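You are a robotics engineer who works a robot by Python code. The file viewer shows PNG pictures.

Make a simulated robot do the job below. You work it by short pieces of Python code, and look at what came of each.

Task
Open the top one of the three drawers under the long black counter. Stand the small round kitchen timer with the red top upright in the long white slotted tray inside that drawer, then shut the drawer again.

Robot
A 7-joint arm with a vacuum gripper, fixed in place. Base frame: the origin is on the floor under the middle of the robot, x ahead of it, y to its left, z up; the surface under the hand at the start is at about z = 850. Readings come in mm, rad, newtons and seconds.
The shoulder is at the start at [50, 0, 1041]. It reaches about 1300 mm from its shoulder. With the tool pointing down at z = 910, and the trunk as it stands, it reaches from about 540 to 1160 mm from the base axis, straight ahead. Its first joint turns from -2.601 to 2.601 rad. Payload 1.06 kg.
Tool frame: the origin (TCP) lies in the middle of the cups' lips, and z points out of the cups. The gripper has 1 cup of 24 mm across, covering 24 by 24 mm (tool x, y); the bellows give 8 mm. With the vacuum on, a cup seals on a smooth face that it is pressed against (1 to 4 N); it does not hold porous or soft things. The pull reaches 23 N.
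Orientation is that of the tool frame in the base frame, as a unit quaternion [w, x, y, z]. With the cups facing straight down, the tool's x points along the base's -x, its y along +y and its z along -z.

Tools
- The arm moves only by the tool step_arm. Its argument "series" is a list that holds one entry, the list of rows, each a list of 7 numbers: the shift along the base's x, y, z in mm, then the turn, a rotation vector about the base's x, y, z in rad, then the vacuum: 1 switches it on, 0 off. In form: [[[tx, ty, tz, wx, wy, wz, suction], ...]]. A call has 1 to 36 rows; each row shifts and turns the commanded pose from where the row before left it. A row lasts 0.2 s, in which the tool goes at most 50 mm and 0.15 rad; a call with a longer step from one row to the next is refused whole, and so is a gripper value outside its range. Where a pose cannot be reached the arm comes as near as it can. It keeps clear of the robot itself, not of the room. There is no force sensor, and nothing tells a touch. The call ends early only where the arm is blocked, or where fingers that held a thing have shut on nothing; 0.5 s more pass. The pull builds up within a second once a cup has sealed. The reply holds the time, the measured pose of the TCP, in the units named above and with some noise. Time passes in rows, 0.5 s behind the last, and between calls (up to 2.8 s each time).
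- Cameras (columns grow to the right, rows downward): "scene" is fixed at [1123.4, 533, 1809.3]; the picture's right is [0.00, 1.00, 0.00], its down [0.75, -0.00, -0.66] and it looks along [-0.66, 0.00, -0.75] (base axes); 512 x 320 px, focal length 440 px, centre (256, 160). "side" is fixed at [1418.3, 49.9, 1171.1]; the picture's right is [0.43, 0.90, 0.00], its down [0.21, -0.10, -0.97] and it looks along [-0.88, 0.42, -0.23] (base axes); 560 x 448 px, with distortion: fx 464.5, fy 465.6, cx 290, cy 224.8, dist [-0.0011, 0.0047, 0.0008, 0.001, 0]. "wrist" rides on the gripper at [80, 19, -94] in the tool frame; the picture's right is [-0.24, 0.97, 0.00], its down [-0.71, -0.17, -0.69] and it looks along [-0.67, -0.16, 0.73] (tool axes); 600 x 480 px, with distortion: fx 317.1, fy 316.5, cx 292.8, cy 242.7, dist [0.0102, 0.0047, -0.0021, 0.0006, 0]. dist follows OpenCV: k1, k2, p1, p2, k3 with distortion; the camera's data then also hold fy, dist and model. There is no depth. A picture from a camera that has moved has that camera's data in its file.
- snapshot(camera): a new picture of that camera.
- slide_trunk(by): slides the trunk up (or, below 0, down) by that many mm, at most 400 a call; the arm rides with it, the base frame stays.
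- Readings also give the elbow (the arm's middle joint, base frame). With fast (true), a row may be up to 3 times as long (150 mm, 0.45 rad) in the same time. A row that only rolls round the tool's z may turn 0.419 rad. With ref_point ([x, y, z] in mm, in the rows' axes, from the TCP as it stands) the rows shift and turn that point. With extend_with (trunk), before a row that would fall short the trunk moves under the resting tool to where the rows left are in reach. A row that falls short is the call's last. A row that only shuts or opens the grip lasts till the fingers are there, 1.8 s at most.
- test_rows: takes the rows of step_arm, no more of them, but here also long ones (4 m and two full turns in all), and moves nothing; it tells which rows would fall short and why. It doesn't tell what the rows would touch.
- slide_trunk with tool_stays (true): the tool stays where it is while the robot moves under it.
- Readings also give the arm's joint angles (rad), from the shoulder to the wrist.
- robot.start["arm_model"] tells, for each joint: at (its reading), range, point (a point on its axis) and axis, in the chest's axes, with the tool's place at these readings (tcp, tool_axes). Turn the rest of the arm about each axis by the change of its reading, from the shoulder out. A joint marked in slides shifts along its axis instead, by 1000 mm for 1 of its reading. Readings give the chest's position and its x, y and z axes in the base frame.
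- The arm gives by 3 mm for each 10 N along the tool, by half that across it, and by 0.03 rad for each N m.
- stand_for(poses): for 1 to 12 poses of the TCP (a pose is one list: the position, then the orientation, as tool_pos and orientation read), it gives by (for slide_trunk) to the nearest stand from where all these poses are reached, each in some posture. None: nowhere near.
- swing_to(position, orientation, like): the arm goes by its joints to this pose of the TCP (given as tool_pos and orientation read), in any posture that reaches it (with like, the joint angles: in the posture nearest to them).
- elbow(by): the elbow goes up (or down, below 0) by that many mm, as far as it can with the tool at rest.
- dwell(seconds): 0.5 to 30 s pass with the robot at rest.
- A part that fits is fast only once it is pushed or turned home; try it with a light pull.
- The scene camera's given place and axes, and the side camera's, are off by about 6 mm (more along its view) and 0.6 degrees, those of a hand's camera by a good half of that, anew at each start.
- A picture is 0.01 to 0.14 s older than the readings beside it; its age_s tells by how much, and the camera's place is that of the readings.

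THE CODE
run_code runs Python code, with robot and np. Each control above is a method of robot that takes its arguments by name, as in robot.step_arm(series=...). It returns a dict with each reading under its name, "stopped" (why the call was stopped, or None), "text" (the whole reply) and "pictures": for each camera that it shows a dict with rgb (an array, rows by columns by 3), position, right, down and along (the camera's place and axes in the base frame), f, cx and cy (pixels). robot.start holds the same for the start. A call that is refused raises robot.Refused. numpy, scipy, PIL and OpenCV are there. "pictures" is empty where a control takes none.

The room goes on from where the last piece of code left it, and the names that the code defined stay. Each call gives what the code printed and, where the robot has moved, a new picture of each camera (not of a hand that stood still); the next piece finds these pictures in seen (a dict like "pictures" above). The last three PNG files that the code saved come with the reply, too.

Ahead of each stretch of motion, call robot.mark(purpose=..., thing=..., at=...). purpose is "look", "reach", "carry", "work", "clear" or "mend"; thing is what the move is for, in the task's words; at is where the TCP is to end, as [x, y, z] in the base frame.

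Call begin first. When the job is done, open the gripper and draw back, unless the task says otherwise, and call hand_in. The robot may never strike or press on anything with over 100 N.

Request:
begin()

```text
The code runs in /workdir/runs/start0.
t: 0.0
tool_pos: [78.6, 673.7, 1100.1]
orientation: [0.0, 0.001, 1.0, -0.001]
joint angles: [-1.529, 1.929, 0.096, 0.143, 0.0, -1.929, 1.529]
elbow: [72.3, 580.0, 1256.9]
trunk travel left (down, up): [-536.0, 174.0]
chest position: [-0.4, -0.1, 1042.0]
chest axes: [[1.0, 0.0, 0.0001], [0.0, 1.0, -0.0002], [-0.0001, 0.0002, 1.0]]
at 0 s; pictures: scene, wrist, side
```

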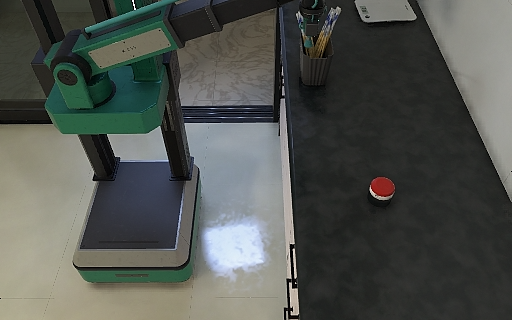

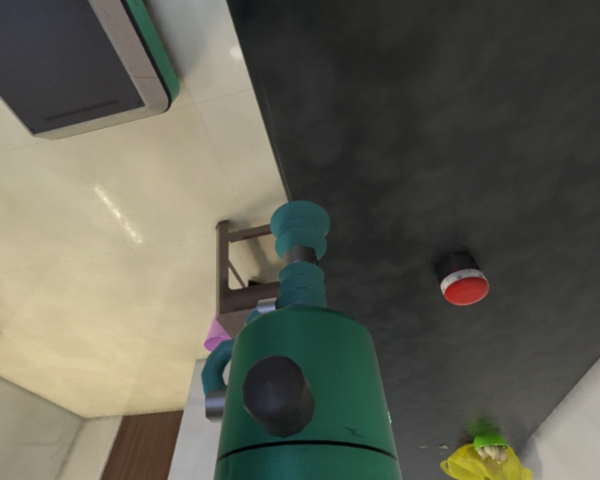

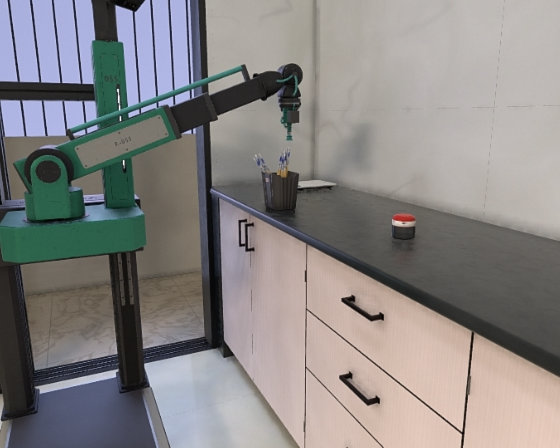

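```python
import numpy as np, cv2, json
from PIL import Image
s=robot.start
for k,v in s.items():
    if k!='pictures': print(k, v)
for c,p in s['pictures'].items():
    print(c,{k:v for k,v in p.items() if k!='rgb'})
    im=Image.fromarray(p['rgb']); im.resize((im.width*3,im.height*3),Image.LANCZOS).save(f'{c}0.png')
print([m for m in dir(robot) if not m.startswith('_')])
```

```text
stopped None
text t: 0.0
tool_pos: [78.6, 673.7, 1100.1]
orientation: [0.0, 0.001, 1.0, -0.001]
joint angles: [-1.529, 1.929, 0.096, 0.143, 0.0, -1.929, 1.529]
elbow: [72.3, 580.0, 1256.9]
trunk travel left (down, up): [-536.0, 174.0]
chest position: [-0.4, -0.1, 1042.0]
chest axes: [[1.0, 0.0, 0.0001], [0.0, 1.0, -0.0002], [-0.0001, 0.0002, 1.0]]
t 0.0
tool_pos [78.6, 673.7, 1100.1]
orientation [0.0, 0.001, 1.0, -0.001]
joint angles [-1.529, 1.929, 0.096, 0.143, 0.0, -1.929, 1.529]
elbow [72.3, 580.0, 1256.9]
trunk travel left (down, up) [-536.0, 174.0]
chest position [-0.4, -0.1, 1042.0]
chest axes [[1.0, 0.0, 0.0001], [0.0, 1.0, -0.0002], [-0.0001, 0.0002, 1.0]]
arm_model {'at': [-1.52873, 1.92807, 0.09634, 0.14329, 0.0, -1.92807, 1.52873], 'range': [[-2.56563, 2.56563], [0.66323, 2.40855], [0.0, 0.31416], [0.0, 0.31416], [-2.86234, 2.86234], [-2.00713, 2.00713], [-3.00197, 3.00197]], 'point': [[50.1, -0.1, -129.9], [50.1, -0.2, 0.1], [68.0, 427.0, 159.8], [74.5, 579.8, 216.9], [74.5, 579.8, 216.9], [78.4, 673.4, 251.9], [78.4, 673.4, 186.9]], 'axis': [[-0.0001, 0.0002, -1.0], [0.9991, -0.042, -0.0001], [0.0394, 0.936, 0.3499], [0.0394, 0.936, 0.3499], [0.0394, 0.936, 0.3499], [0.9991, -0.042, -0.0001], [-0.0001, 0.0001, -1.0]], 'slides': [False, False, True, True, False, False, False], 'tcp': [78.4, 673.5, 58.9], 'tool_axes': [[-1.0, 0.0, 0.0001], [0.0, 1.0, 0.0001], [-0.0001, 0.0001,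 -1.0]]}
scene {'position': array([1123.4,  533. , 1809.3]), 'right': array([6.e-04, 1.e+00, 0.e+00]), 'down': array([ 7.527e-01, -5.000e-04, -6.584e-01]), 'along': array([-6.584e-01,  4.000e-04, -7.527e-01]), 'f': 439.6, 'cx': 256.0, 'cy': 160.0, 'age_s': 0.097}
wrist {'position': array([-1.1000e+00,  6.9310e+02,  1.1934e+03]), 'right': array([0.235, 0.972, 0.001]), 'down': array([ 0.707 , -0.1717,  0.686 ]), 'along': array([ 0.667 , -0.1604, -0.7277]), 'f': 317.1, 'cx': 292.8, 'cy': 242.7, 'fy': 316.5, 'dist': array([ 0.0102,  0.0047, -0.0021,  0.0006,  0.    ]), 'model': 'radial', 'age_s': 0.038}
side {'position': array([1418.3,   49.9, 1171.1]), 'right': array([0.4262, 0.9046, 0.    ]), 'down': array([ 0.2054, -0.0968, -0.9739]), 'along': array([-0.881 ,  0.4151, -0.2271]), 'f': 464.5, 'cx': 290.0, 'cy': 224.8, 'fy': 465.6, 'dist': array([-0.0011,  0.0047,  0.0008,  0.001 ,  0.    ]), 'model': 'radial', 'age_s': 0.083}
['Refused', 'start']
at 0 s; pictures: scene0.png, wrist0.png, side0.png
```

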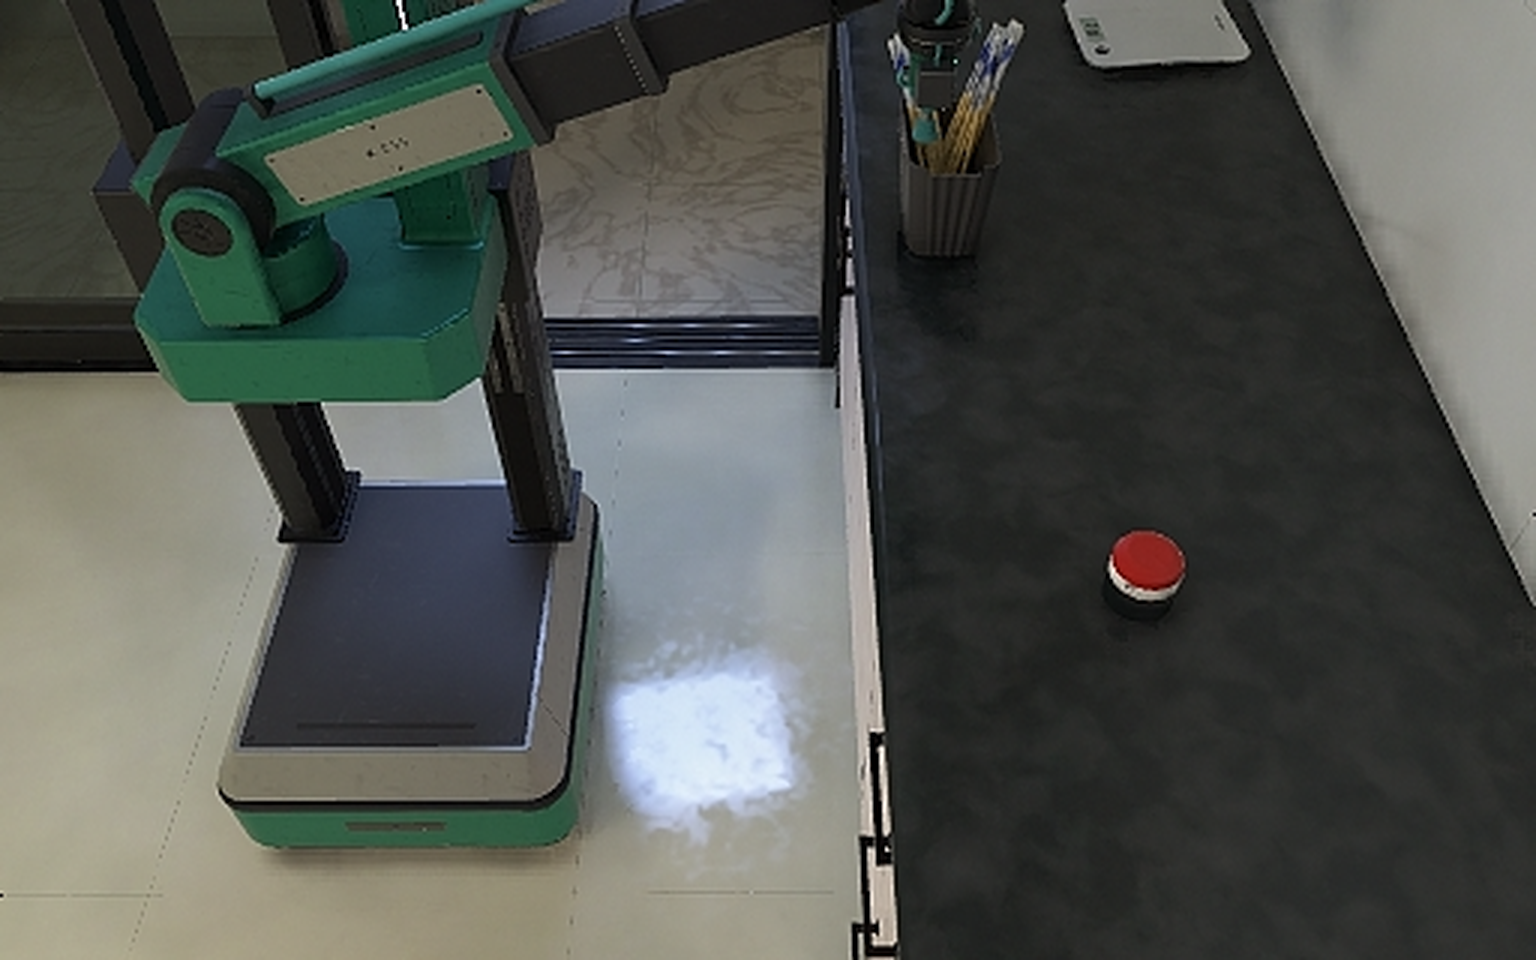

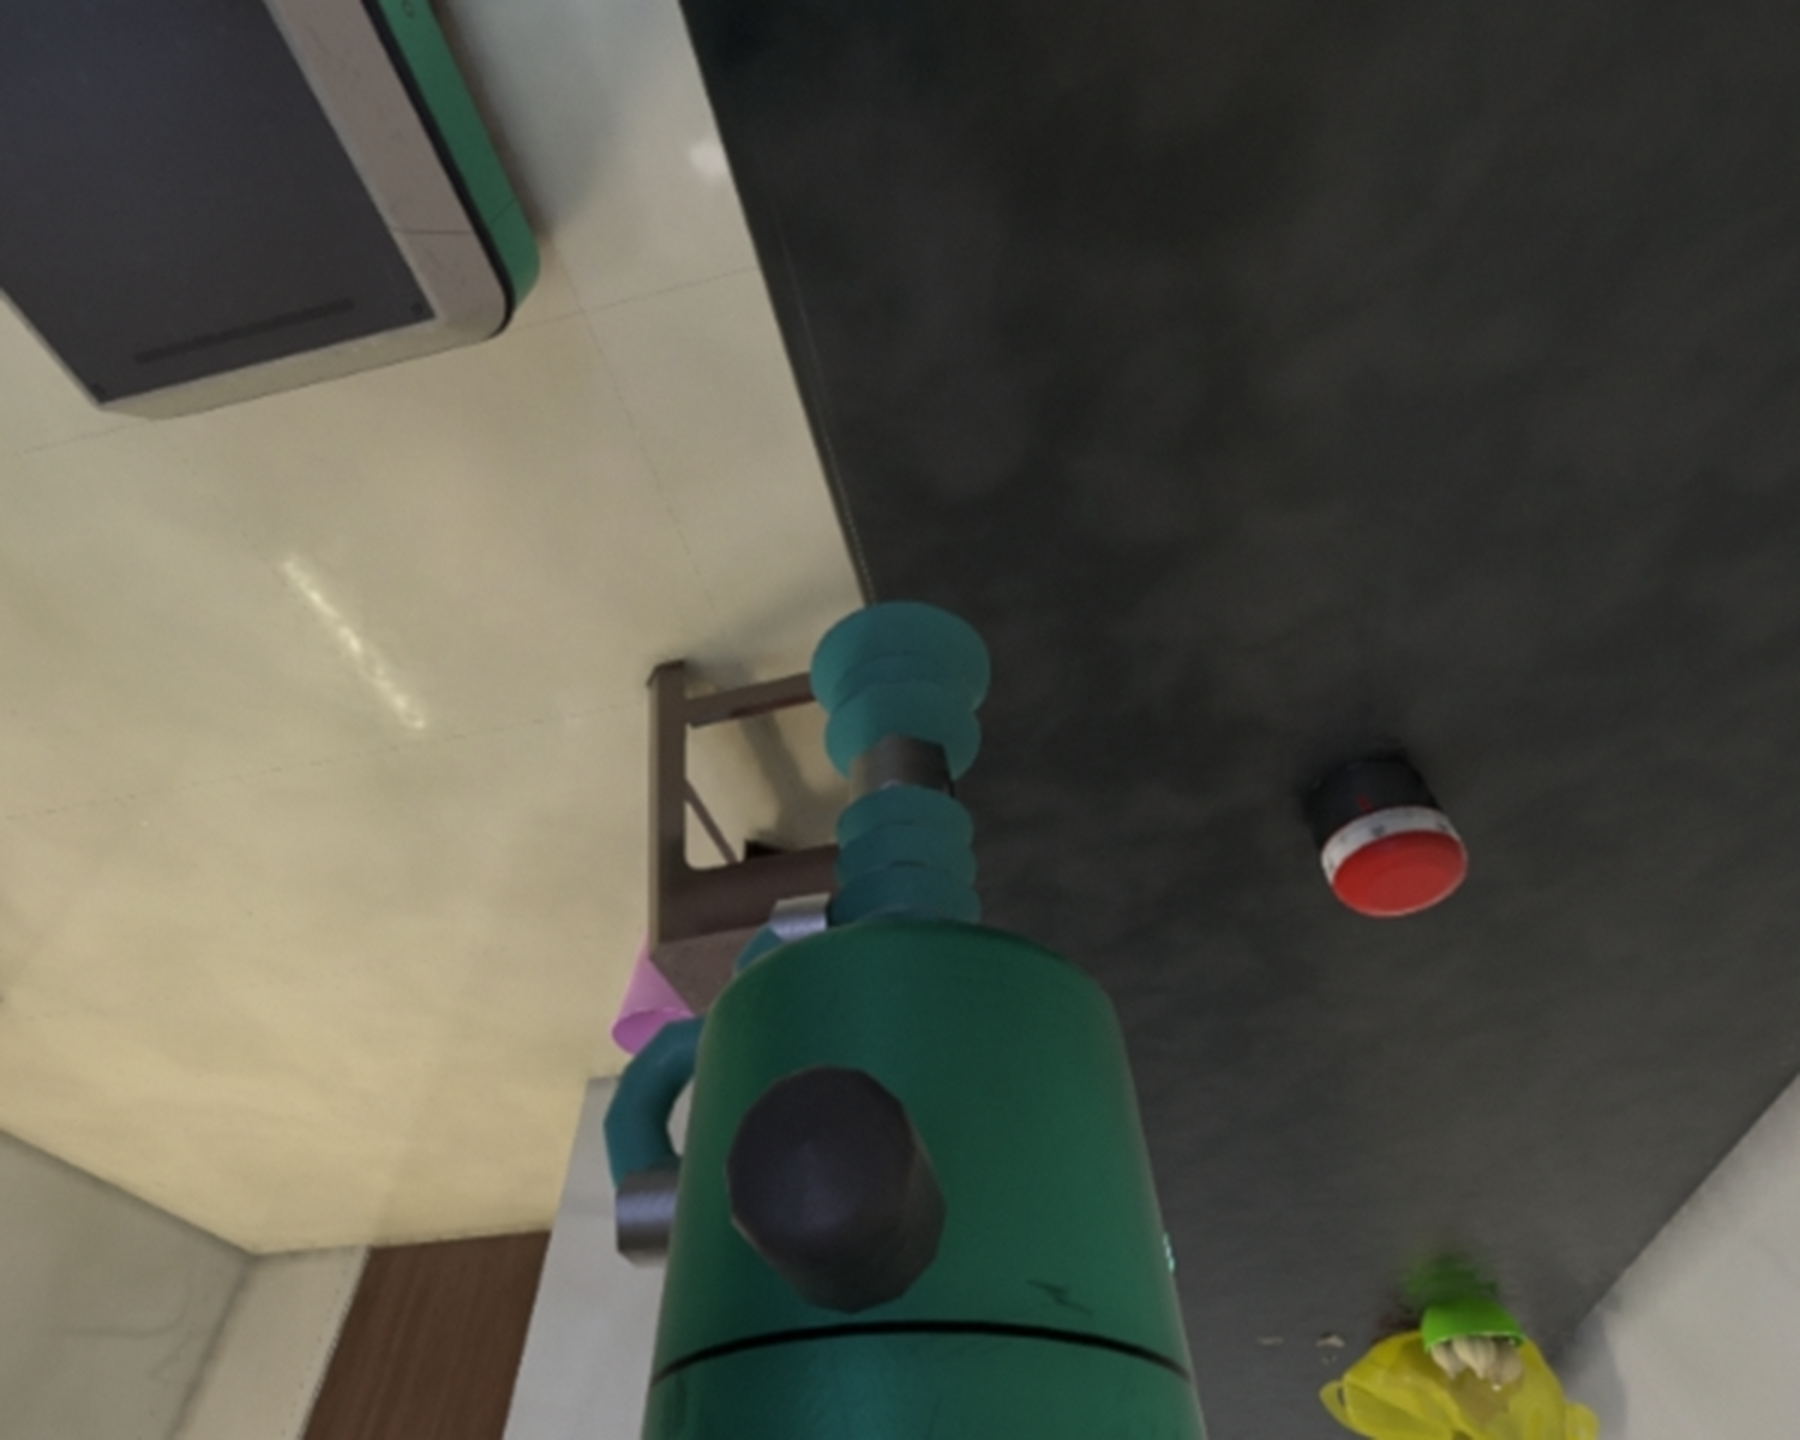

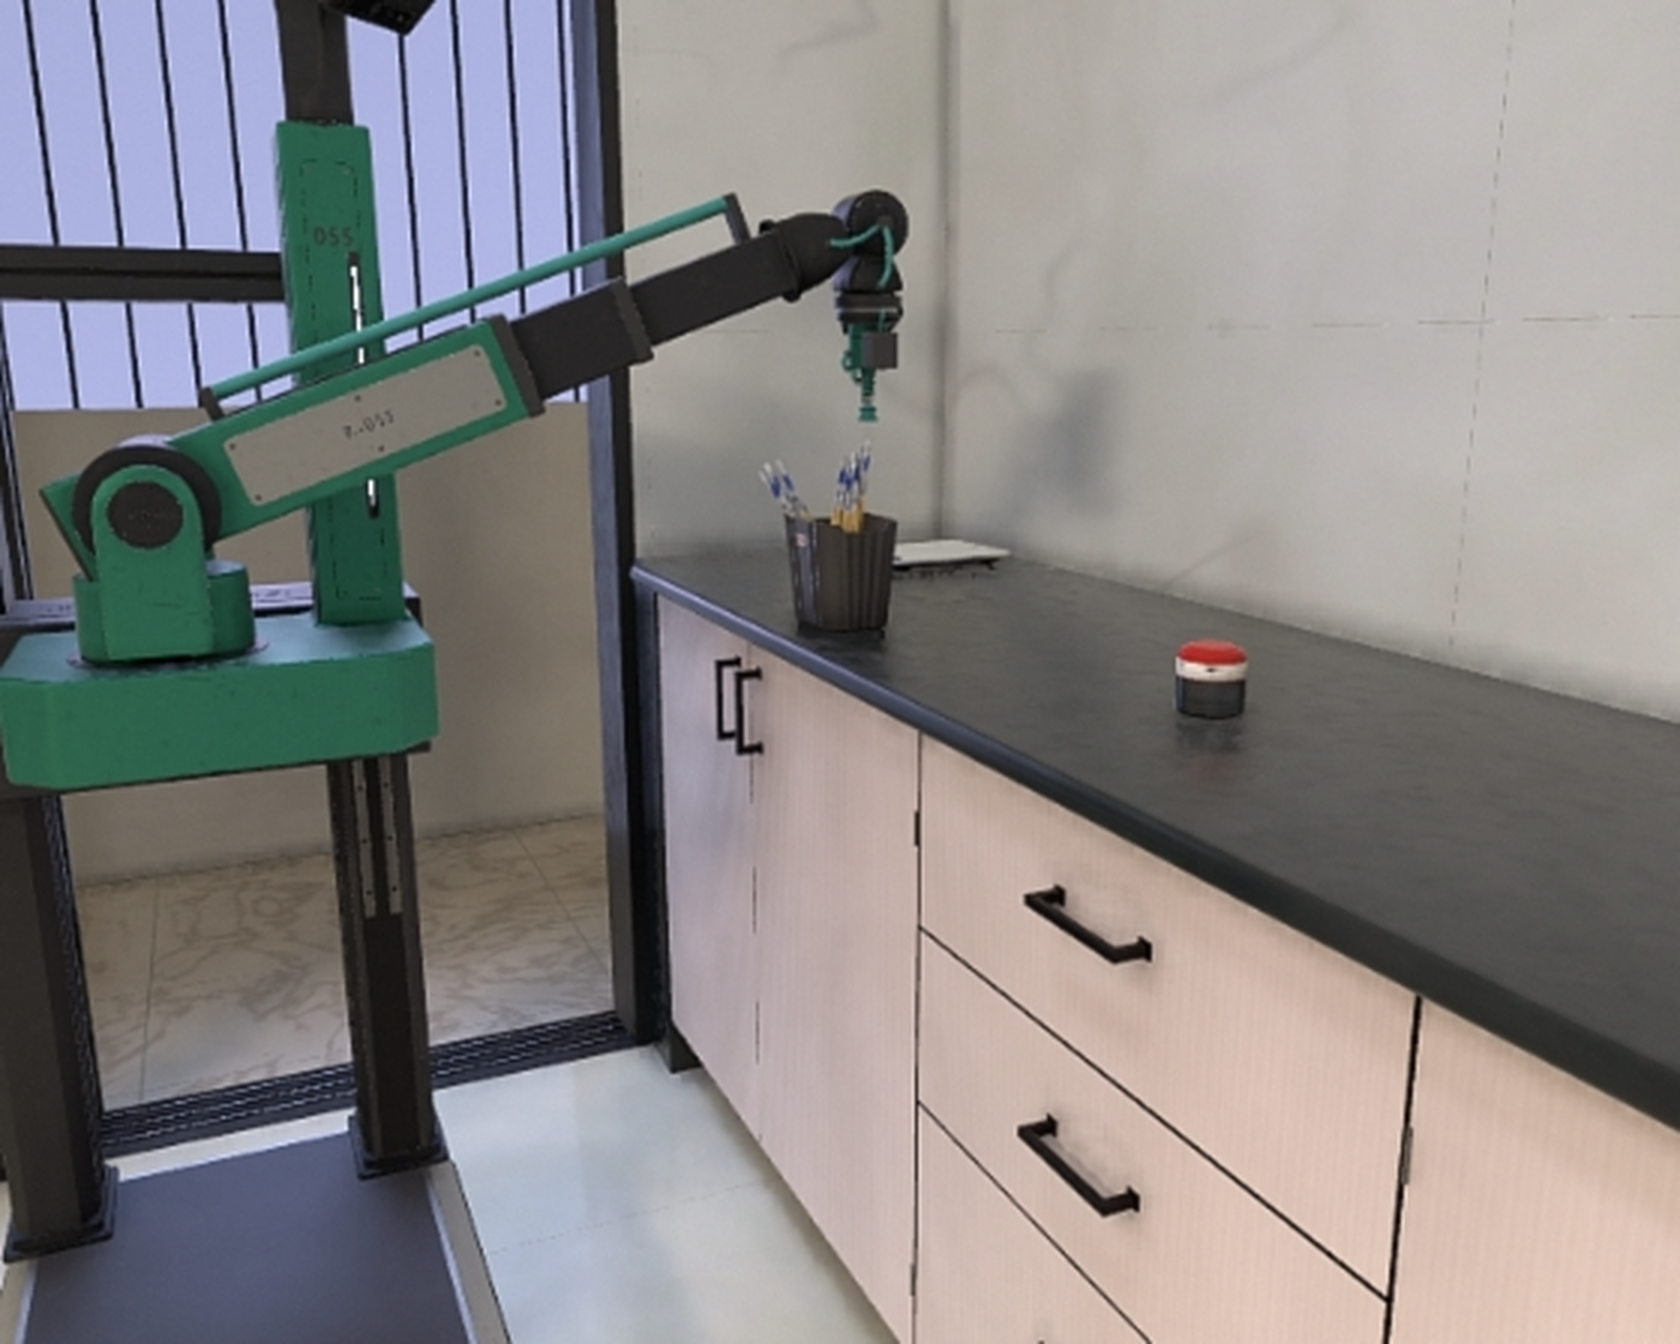

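```python
from scipy.spatial.transform import Rotation as R
from PIL import ImageDraw
def K(p): return np.array([[p['f'],0,p['cx']],[0,p.get('fy',p['f']),p['cy']],[0,0,1.]])
def D(p): return np.array(p.get('dist',np.zeros(5)),float)
def M(p): return np.array([p['right'],p['down'],p['along']],float)
def ray(p,uv):
    n=cv2.undistortPoints(np.array([[uv]],float),K(p),D(p))[0,0]
    d=M(p).T@np.array([n[0],n[1],1.]); return np.array(p['position'],float),d/np.linalg.norm(d)
def proj(p,X):
    X=np.atleast_2d(np.array(X,float)); c=(X-p['position'])@M(p).T
    return cv2.projectPoints(c,np.zeros(3),np.zeros(3),K(p),D(p))[0][:,0]
def hit(p,uv,ax,val):
    o,d=ray(p,uv); return o+d*(val-o[ax])/d[ax]
def tri(*obs):
    A=np.zeros((3,3));b=np.zeros(3)
    for p,uv in obs:
        o,d=ray(p,uv);P=np.eye(3)-np.outer(d,d);A+=P;b+=P@o
    X=np.linalg.solve(A,b)
    return X.round(1),[ (proj(p,X)[0]-uv).round(1) for p,uv in obs]
def crop(p,box,k,name,gamma=1.0,step=10,pts=None):
    x0,y0,x1,y1=box
    a=p['rgb'] if isinstance(p,dict) else p
    a=(255*(np.clip(a[y0:y1,x0:x1],0,255)/255.)**gamma).astype(np.uint8)
    im=Image.fromarray(a).resize(((x1-x0)*k,(y1-y0)*k),Image.BICUBIC); d=ImageDraw.Draw(im)
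    for x in range(-(-x0//step)*step,x1,step):
        X=(x-x0+.5)*k; d.line([X,0,X,8],fill='yellow'); d.text((X+2,8),str(x),fill='yellow')
    for y in range(-(-y0//step)*step,y1,step):
        Y=(y-y0+.5)*k; d.line([0,Y,8,Y],fill='yellow'); d.text((10,Y-4),str(y),fill='yellow')
    if pts is not None:
        for u,v in pts:
            X=(u-x0+.5)*k;Y=(v-y0+.5)*k; d.ellipse([X-2,Y-2,X+2,Y+2],fill='cyan')
    im.save(name)
P0=s['pictures']
def avg(cam,n=6):
    ps=[robot.snapshot(camera=cam)['pictures'][cam] for _ in range(n)]
    p=dict(ps[0]); p['rgb']=np.mean([q['rgb'] for q in ps],0)
    for k in ['position','right','down','along']: p[k]=np.mean([q[k] for q in ps],0)
    return p
A0={c:avg(c,4) for c in P0}
crop(A0['side'],(290,200,490,448),6,'a.png',0.8)
crop(A0['scene'],(260,160,420,320),8,'b.png',0.6)
crop(A0['wrist'],(410,230,510,320),10,'c.png',0.6)
```

```text
at 0 s; pictures: a.png, b.png, c.png
```

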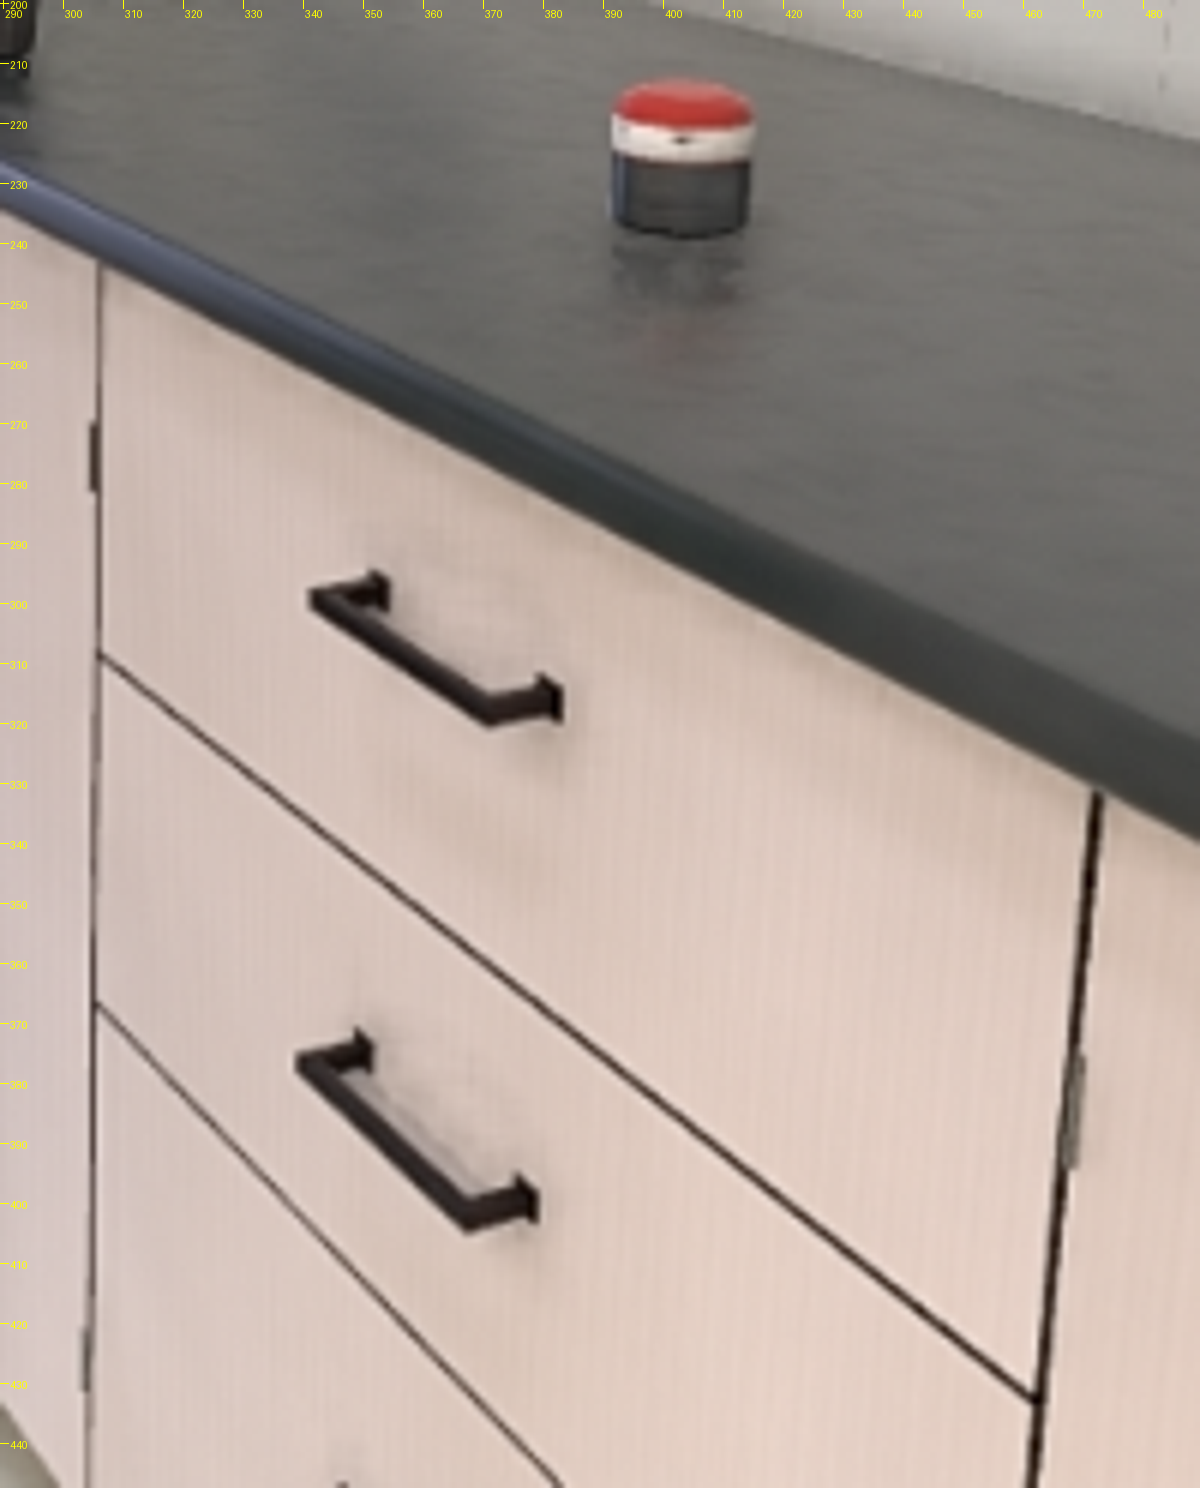

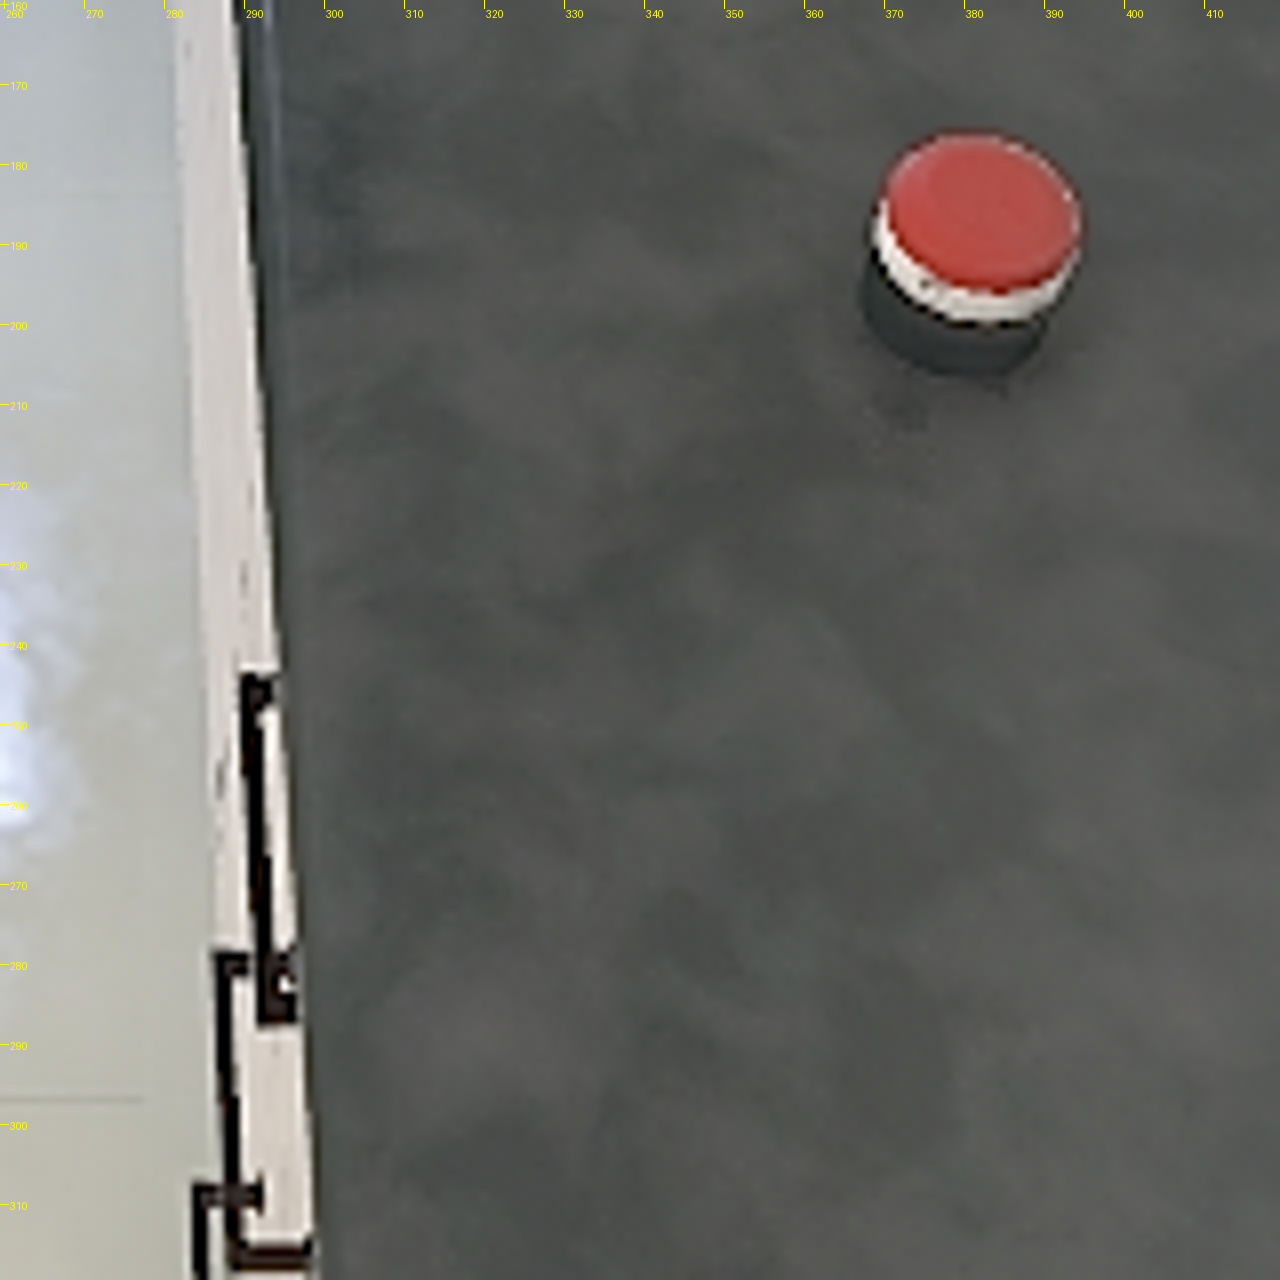

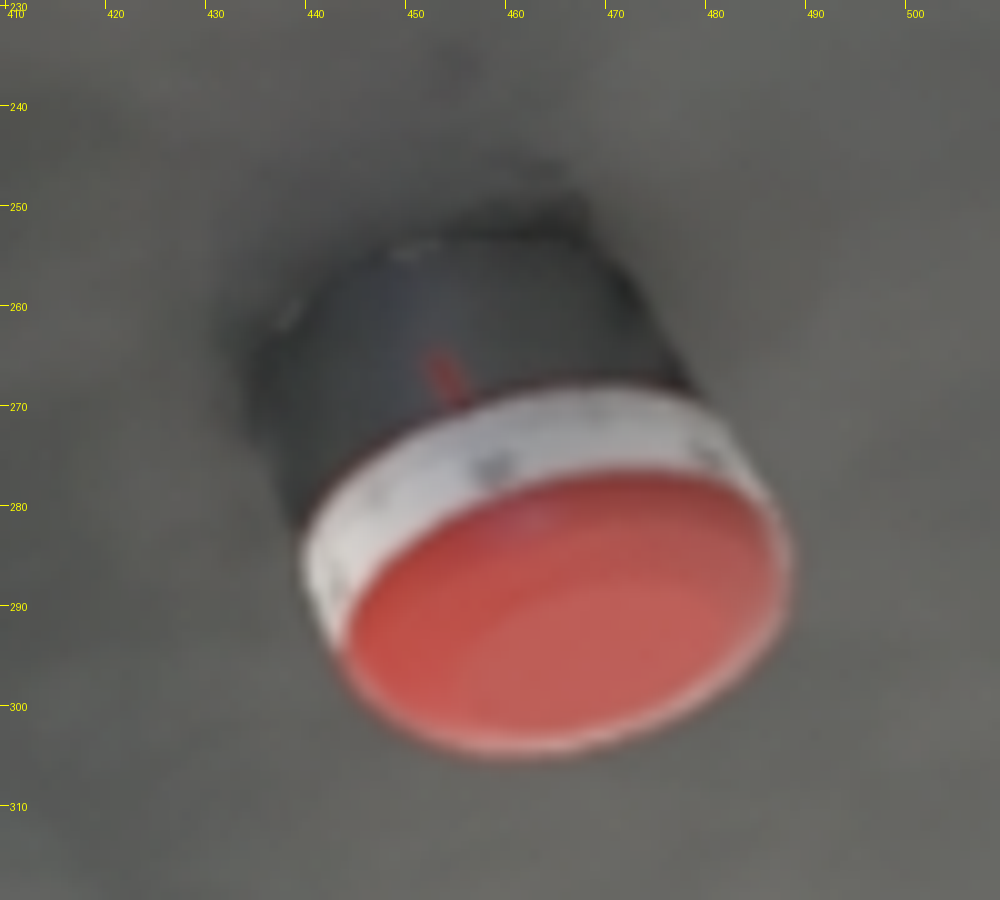

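```python
sc,sd,wr=A0['scene'],A0['side'],A0['wrist']
print('timer top',tri((sc,(382.5,184.7)),(sd,(403.4,214.8)),(wr,(468.5,295.5))))
print(tri((sc,(382.5,184.7)),(sd,(403.4,214.8))))
print(tri((sc,(382.5,184.7)),(wr,(468.5,295.5))))
print('h1a',tri((sc,(290.5,245.3)),(sd,(342,299.3))))
print('h1b',tri((sc,(292.5,285.7)),(sd,(371,318))))
print('h2a',tri((sc,(287,279.7)),(sd,(340,376.5))))
print('h2b',tri((sc,(288.7,316.5)),(sd,(367.5,402))))
print('h2b base',tri((sc,(298.3,316.3)),(sd,(377.5,399))))
for c in A0: print(c,'tcp',proj(A0[c],s['tool_pos']))
for uv in [(289,165),(293,230),(298.5,310)]: print('edge',hit(sc,uv,2,838))
for uv in [(227,0),(289,200)]: print('edge w',hit(wr,uv,2,845))
crop(A0['side'],(250,50,330,190),9,'a.png',0.7)
crop(A0['scene'],(280,0,360,100),10,'b.png',0.6)
```

```text
timer top (array([424.7, 858.4, 909.6]), [array([-0.9,  0.9]), array([-0.7, -0.1]), array([3.1, 0.4])])
(array([421.7, 862.2, 908.6]), [array([0.3, 0.2]), array([-0.3, -0.1])])
(array([423.4, 857.5, 910.2]), [array([-1.3,  0.4]), array([2.7, 0.3])])
h1a (array([493.9, 629.1, 728.6]), [array([-0.2, -0.2]), array([0.3, 0.1])])
h1b (array([615.4, 629.2, 729.2]), [array([0.2, 0.2]), array([-0.4, -0.1])])
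h2a (array([492.7, 630.5, 514.8]), [array([-0.3, -0.3]), array([0.4, 0.2])])
h2b (array([611.7, 631.6, 513.7]), [array([0.2, 0.2]), array([-0.4, -0.1])])
h2b base (array([611.1, 660.5, 513.2]), [array([0.3, 0.3]), array([-0.5, -0.2])])
scene tcp [[306.39923437  45.02234796]]
wrist tcp [[292.23676661 231.67322036]]
side tcp [[287.88083271 139.60917676]]
edge [293.15252675 629.41920305 838.        ]
edge [513.47206455 628.69575051 838.        ]
edge [724.38275909 629.30744215 838.        ]
edge w [ 22.17661601 628.78983329 845.        ]
edge w [240.56266001 629.84465189 845.        ]
at 0 s; pictures: a.png, b.png
```

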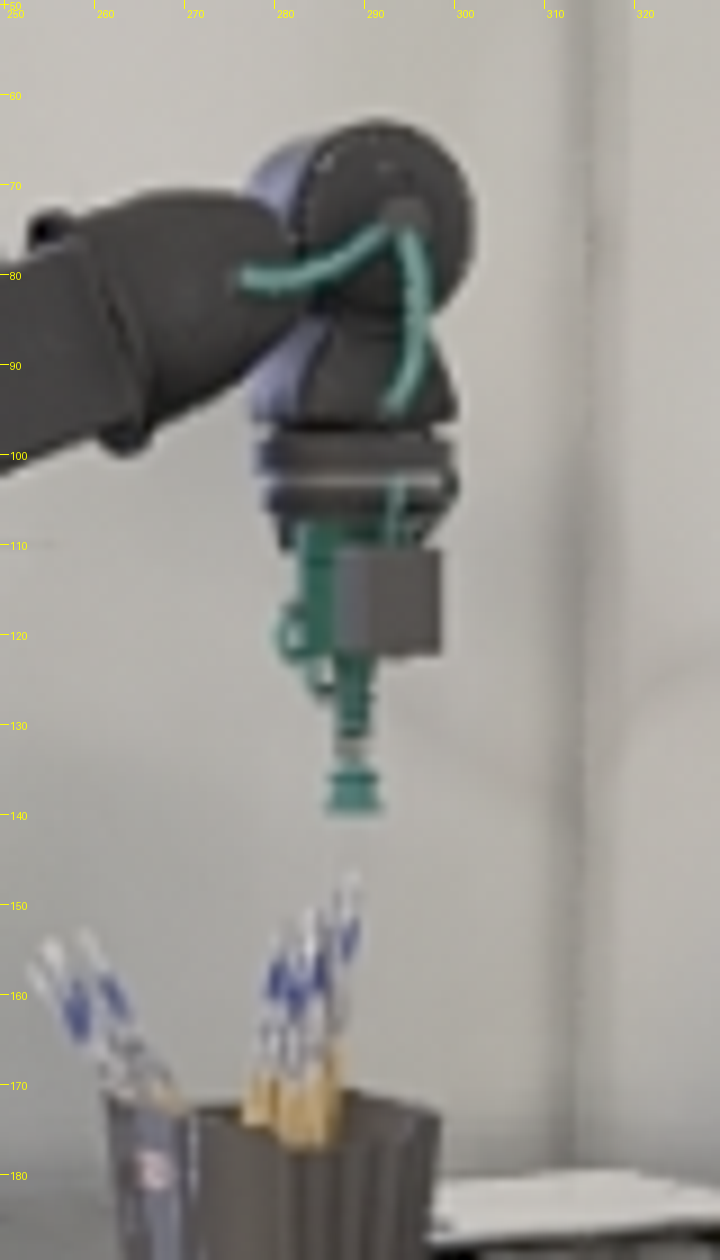

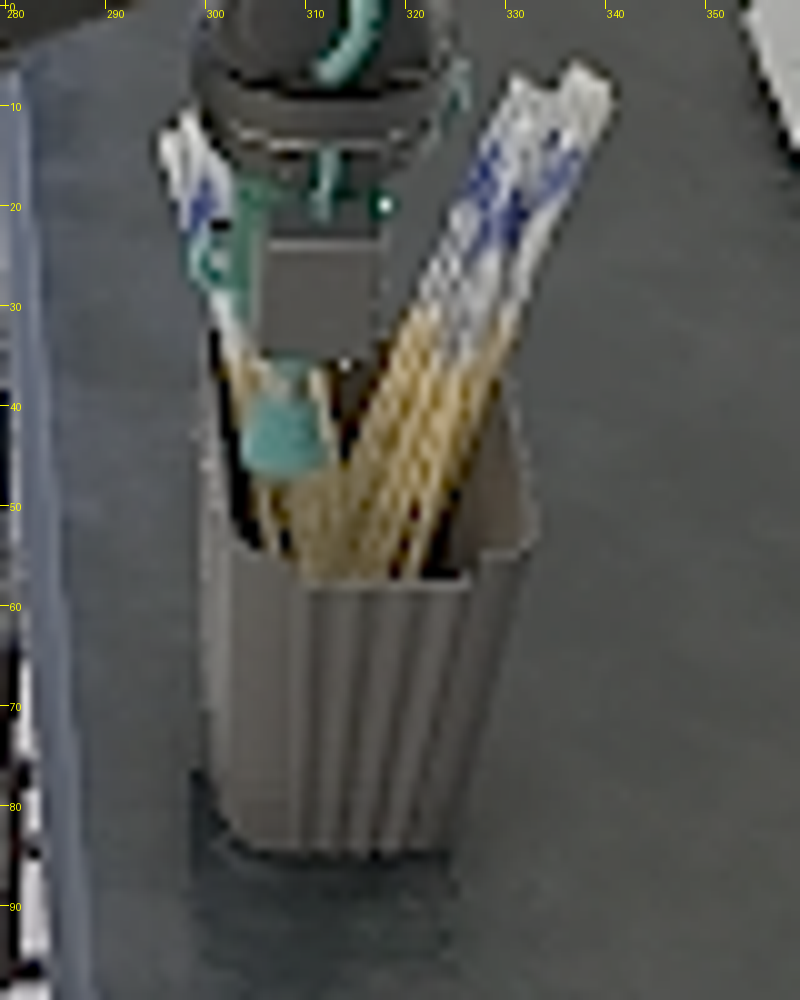

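```python
for y in (655,660):
  for n,uv in dict(tl=(306.2,243),bl=(305.8,308.5),br=(462.3,433.3),tr=(472.5,331),bl2=(305.2,366.3),hb1=(353,298),hb2=(381,315.5)).items(): print(n,hit(sd,uv,1,y).round(1))
print('holder',tri((sc,(313,85)),(sd,(282,210))), tri((sc,(338,7)),(sd,(289,147))))
print('timer bottom',hit(sd,(403,239),2,850),hit(sc,(380,206),2,850))
print(robot.start['arm_model'])
import inspect
for m in ['step_arm','test_rows','stand_for','swing_to','slide_trunk','mark']:
    try: print(m,inspect.signature(getattr(robot,m)),getattr(robot,m).__doc__)
    except Exception as e: print(m,e)
```

```text
tl [245.8 655.  808.8]
bl [246.6 655.  603.2]
br [877.5 655.  603.9]
tr [878.6 655.  808. ]
bl2 [245.5 655.  409.1]
hb1 [502.3 655.  730.9]
hb2 [618.7 655.  731.4]
tl [236.1 660.  805.8]
bl [236.9 660.  598.5]
br [873.  660.  599.2]
tr [874.1 660.  805. ]
bl2 [235.8 660.  402.8]
hb1 [494.7 660.  727.3]
hb2 [612.  660.  727.7]
holder (array([-70.2, 725.4, 842.1]), [array([-1.3, -1. ]), array([1.5, 0.6])]) (array([-192.8,  802.6, 1059.1]), [array([0.5, 0.4]), array([-0.5, -0.2])])
timer bottom [453.85131022 840.39849373 850.        ] [446.80970099 862.75807685 850.        ]
{'at': [-1.52873, 1.92807, 0.09634, 0.14329, 0.0, -1.92807, 1.52873], 'range': [[-2.56563, 2.56563], [0.66323, 2.40855], [0.0, 0.31416], [0.0, 0.31416], [-2.86234, 2.86234], [-2.00713, 2.00713], [-3.00197, 3.00197]], 'point': [[50.1, -0.1, -129.9], [50.1, -0.2, 0.1], [68.0, 427.0, 159.8], [74.5, 579.8, 216.9], [74.5, 579.8, 216.9], [78.4, 673.4, 251.9], [78.4, 673.4, 186.9]], 'axis': [[-0.0001, 0.0002, -1.0], [0.9991, -0.042, -0.0001], [0.0394, 0.936, 0.3499], [0.0394, 0.936, 0.3499], [0.0394, 0.936, 0.3499], [0.9991, -0.042, -0.0001], [-0.0001, 0.0001, -1.0]], 'slides': [False, False, True, True, False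, False, False], 'tcp': [78.4, 673.5, 58.9], 'tool_axes': [[-1.0, 0.0, 0.0001], [0.0, 1.0, 0.0001], [-0.0001, 0.0001, -1.0]]}
step_arm (**given) None
test_rows (**given) None
stand_for (**given) None
swing_to (**given) None
slide_trunk (**given) None
mark (**given) None
at 0 s; pictures: none, as the robot has not moved
```

```python
from scipy.interpolate import CubicSpline, PchipInterpolator
from scipy.spatial.transform import Slerp
from scipy.optimize import least_squares
am=s['arm_model']
def Q(q): return R.from_quat([q[1],q[2],q[3],q[0]])
def toQ(r): q=r.as_quat(); return [q[3],q[0],q[1],q[2]]
def fk(q,chest=(0,0,1042.)):
    Rr=np.eye(3);t=np.zeros(3);pts=[]
    for i in range(7):
        a=np.array(am['axis'][i]);a/=np.linalg.norm(a);p=np.array(am['point'][i]);d=q[i]-am['at'][i]
        pts.append(Rr@p+t+chest)
        if am['slides'][i]: Ri=np.eye(3);ti=a*d*1000
        else: Ri=R.from_rotvec(a*d).as_matrix();ti=p-Ri@p
        t=Rr@ti+t;Rr=Rr@Ri
    return Rr@np.array(am['tcp'])+t+chest, R.from_matrix(Rr@np.array(am['tool_axes']).T),pts
def ik(p,r,q0,chest=(0,0,1042.)):
    def f(q):
        a,b,_=fk(q,chest); return np.r_[a-p,300*(b*r.inv()).as_rotvec(),10*((q[2]-q[3])-(q0[2]-q0[3]))]
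    return least_squares(f,q0).x
RD=R.from_matrix(np.diag([-1.,1,-1]))
RH=R.from_rotvec([np.pi/2,0,0])*RD
def bez(C,u):
    C=[np.array(c,float) for c in C]
    while len(C)>1: C=[(1-u)*a+u*b for a,b in zip(C[:-1],C[1:])]
    return C[0]
def ease(n,a=0.25,b=0.25):
    t=(np.arange(n)+.5)/n
    v=np.minimum(1,np.minimum(np.sin(np.minimum(t/a,1)*np.pi/2) if a else 1,np.sin(np.minimum((1-t)/b,1)*np.pi/2) if b else 1))*np.ones(n)
    return np.r_[0,np.cumsum(v)/v.sum()]
def along(f,S):
    u=np.linspace(0,1,600);X=np.array([f(x) for x in u]);L=np.r_[0,np.cumsum(np.linalg.norm(np.diff(X,axis=0),axis=1))]
    return np.array([f(x) for x in np.interp(S*L[-1],L,u)])
def rows_of(Ps,Rs,vac):
    return [[*map(float,Ps[i+1]-Ps[i]),*map(float,(Rs[i+1]*Rs[i].inv()).as_rotvec()),vac] for i in range(len(Ps)-1)]
def sm(x): x=np.clip(x,0,1); return x*x*(3-2*x)
for uv in [(57,113),(143,113),(158,104),(165,66)]: print('trunk',hit(sc,uv,2,895).round())
print(tri((sc,(143,113)),(sd,(124,221))))
p0=np.array(s['tool_pos']); r0=Q(s['orientation'])
S=ease(22)
Ps=along(lambda u:bez([p0,[330,600,1090],[555,470,900],[555,500,675],[555,605,675]],u),S)
Rs=Slerp([0,1],R.concatenate([r0,RH]))(np.clip(S/0.92,0,1))
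q=np.array(s['joint angles'])
for p,r in zip(Ps,Rs):
    q=ik(p,r,q); print(p.round(),fk(q)[2][5].round(),q.round(2))
rows=rows_of(Ps,Rs,0)
print(np.linalg.norm(np.array(rows)[:,:3],axis=1).max(),np.linalg.norm(np.array(rows)[:,3:6],axis=1).max())
print(robot.test_rows(series=[rows+[[0,58,0,0,0,0,1],[0,-200,0,0,0,0,1],[0,-100,0,0,0,0,1],[0,-100,0,0,0,0,1]]])['text'])
```

```text
trunk [133. -73. 895.]
trunk [133. 189. 895.]
trunk [ 92. 229. 895.]
trunk [-101.  224.  895.]
(array([119.1, 175.4, 889.9]), [array([-3.4, -1.9]), array([4., 2.])])
[  79.  674. 1100.] [  79.  674. 1293.] [-1.53  1.93  0.1   0.14 -0.   -1.93  1.53]
[  84.  672. 1100.] [  84.  670. 1293.] [-1.52  1.93  0.09  0.14  0.   -1.92  1.52]
[ 101.  667. 1099.] [ 101.  657. 1291.] [-1.49  1.93  0.09  0.14  0.   -1.88  1.5 ]
[ 127.  659. 1096.] [ 127.  637. 1287.] [-1.45  1.94  0.08  0.13  0.01 -1.82  1.46]
[ 160.  648. 1090.] [ 160.  611. 1279.] [-1.39  1.94  0.07  0.12  0.03 -1.75  1.4 ]
[ 197.  635. 1080.] [ 197.  580. 1266.] [-1.32  1.93  0.06  0.1   0.07 -1.65  1.34]
[ 234.  621. 1068.] [ 234.  549. 1247.] [-1.25  1.91  0.04  0.09  0.12 -1.55  1.27]
[ 270.  607. 1052.] [ 270.  519. 1224.] [-1.17  1.88  0.03  0.08  0.18 -1.44  1.19]
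[ 305.  593. 1034.] [ 305.  489. 1197.] [-1.09  1.84  0.02  0.07  0.26 -1.34  1.1 ]
[ 339.  579. 1013.] [ 339.  460. 1166.] [-1.01  1.79  0.02  0.06  0.35 -1.23  0.99]
[371. 566. 990.] [ 371.  434. 1130.] [-0.93  1.73  0.01  0.06  0.47 -1.13  0.86]
[402. 555. 964.] [ 402.  409. 1091.] [-0.86  1.66  0.01  0.05  0.61 -1.04  0.72]
[431. 544. 936.] [ 431.  387. 1048.] [-0.79  1.58  0.01  0.05  0.77 -0.96  0.55]
[457. 535. 905.] [ 457.  368. 1002.] [-0.73  1.5   0.01  0.06  0.95 -0.91  0.36]
[482. 528. 871.] [482. 353. 952.] [-0.68  1.41  0.02  0.07  1.14 -0.88  0.15]
[504. 524. 836.] [504. 341. 900.] [-0.65  1.33  0.03  0.08  1.33 -0.89 -0.04]
[522. 523. 799.] [522. 336. 845.] [-0.62  1.24  0.04  0.09  1.51 -0.91 -0.23]
[537. 528. 760.] [537. 337. 788.] [-0.61  1.17  0.06  0.11  1.67 -0.96 -0.39]
[548. 540. 723.] [548. 347. 734.] [-0.61  1.1   0.08  0.12  1.82 -1.01 -0.52]
[553. 560. 695.] [553. 367. 694.] [-0.63  1.06  0.09  0.14  1.91 -1.03 -0.6 ]
[555. 582. 679.] [555. 389. 679.] [-0.66  1.05  0.1   0.15  1.94 -1.01 -0.62]
[555. 599. 675.] [555. 406. 675.] [-0.68  1.06  0.11  0.16  1.95 -0.99 -0.63]
[555. 605. 675.] [555. 412. 675.] [-0.68  1.06  0.11  0.16  1.95 -0.99 -0.63]
41.86158190453978 0.0948351477065987
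every row is in reach
at 0 s; pictures: scene, wrist, side
```

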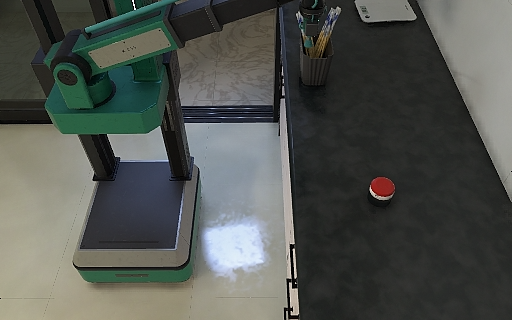

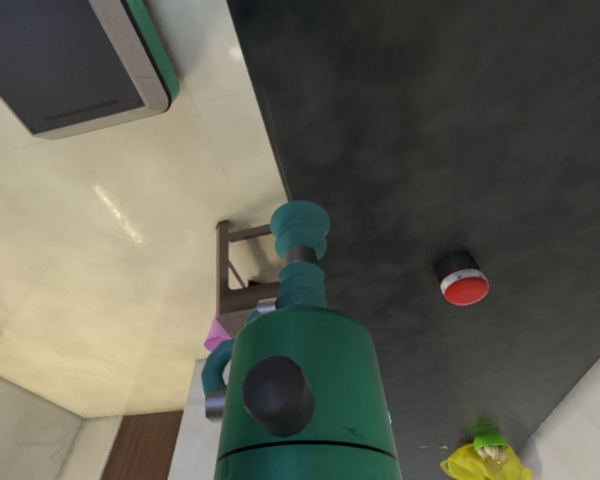

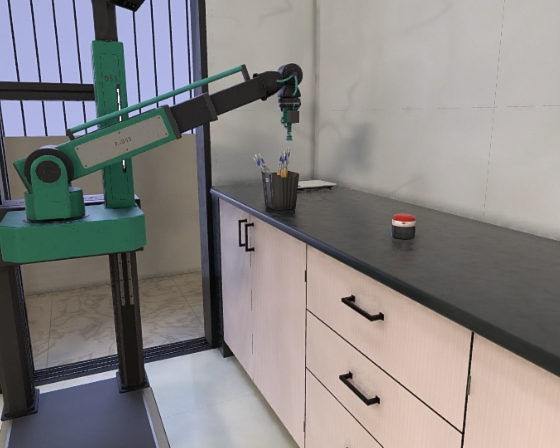

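```python
S=ease(19)
Ps=along(lambda u:bez([p0,[330,610,1090],[555,500,940],[555,510,772],[555,612,772]],u),S)
Rs=Slerp([0,1],R.concatenate([r0,RH]))(np.clip(S/0.95,0,1))
print(Ps.round())
rows=rows_of(Ps,Rs,0)
t=robot.test_rows(series=[rows])['text'];print(t)
assert 'every row' in t
robot.mark(purpose='reach',thing='top drawer',at=[555,663,772])
r=robot.step_arm(series=[rows]);print(r['text'],r['stopped'])
cmd=Ps[-1].copy()
A1={c:avg(c,3) for c in P0}; r1=r
crop(A1['wrist'],(0,0,600,480),2,'a.png',0.8,50)
crop(A1['side'],(240,220,420,340),7,'b.png',0.7)
crop(A1['scene'],(190,200,320,320),9,'c.png',0.6)
```

```text
[[  79.  674. 1100.]
 [  86.  672. 1100.]
 [ 106.  667. 1098.]
 [ 136.  658. 1095.]
 [ 174.  647. 1089.]
 [ 215.  634. 1079.]
 [ 254.  621. 1067.]
 [ 293.  608. 1052.]
 [ 331.  595. 1035.]
 [ 368.  582. 1015.]
 [ 403.  569.  992.]
 [ 436.  558.  966.]
 [ 467.  548.  937.]
 [ 495.  541.  905.]
 [ 520.  539.  869.]
 [ 540.  543.  831.]
 [ 551.  560.  797.]
 [ 555.  585.  777.]
 [ 555.  605.  772.]
 [ 555.  612.  772.]]
every row is in reach
t: 4.2
tool_pos: [554.0, 612.0, 772.2]
orientation: [0.002, -0.001, 0.707, 0.707]
joint angles: [-0.693, 1.182, 0.094, 0.134, 1.878, -0.937, -0.494]
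elbow: [483.4, 362.0, 810.1]
joints allow a turn about the tool's z of: [3.491, -2.443]
trunk travel left (down, up): [-536.0, 174.0]
chest position: [-0.4, -0.1, 1042.0]
chest axes: [[1.0, 0.0, 0.0001], [0.0, 1.0, -0.0002], [-0.0001, 0.0002, 1.0]] None
at 4 s; pictures: scene, wrist, side, a.png, b.png, c.png
```

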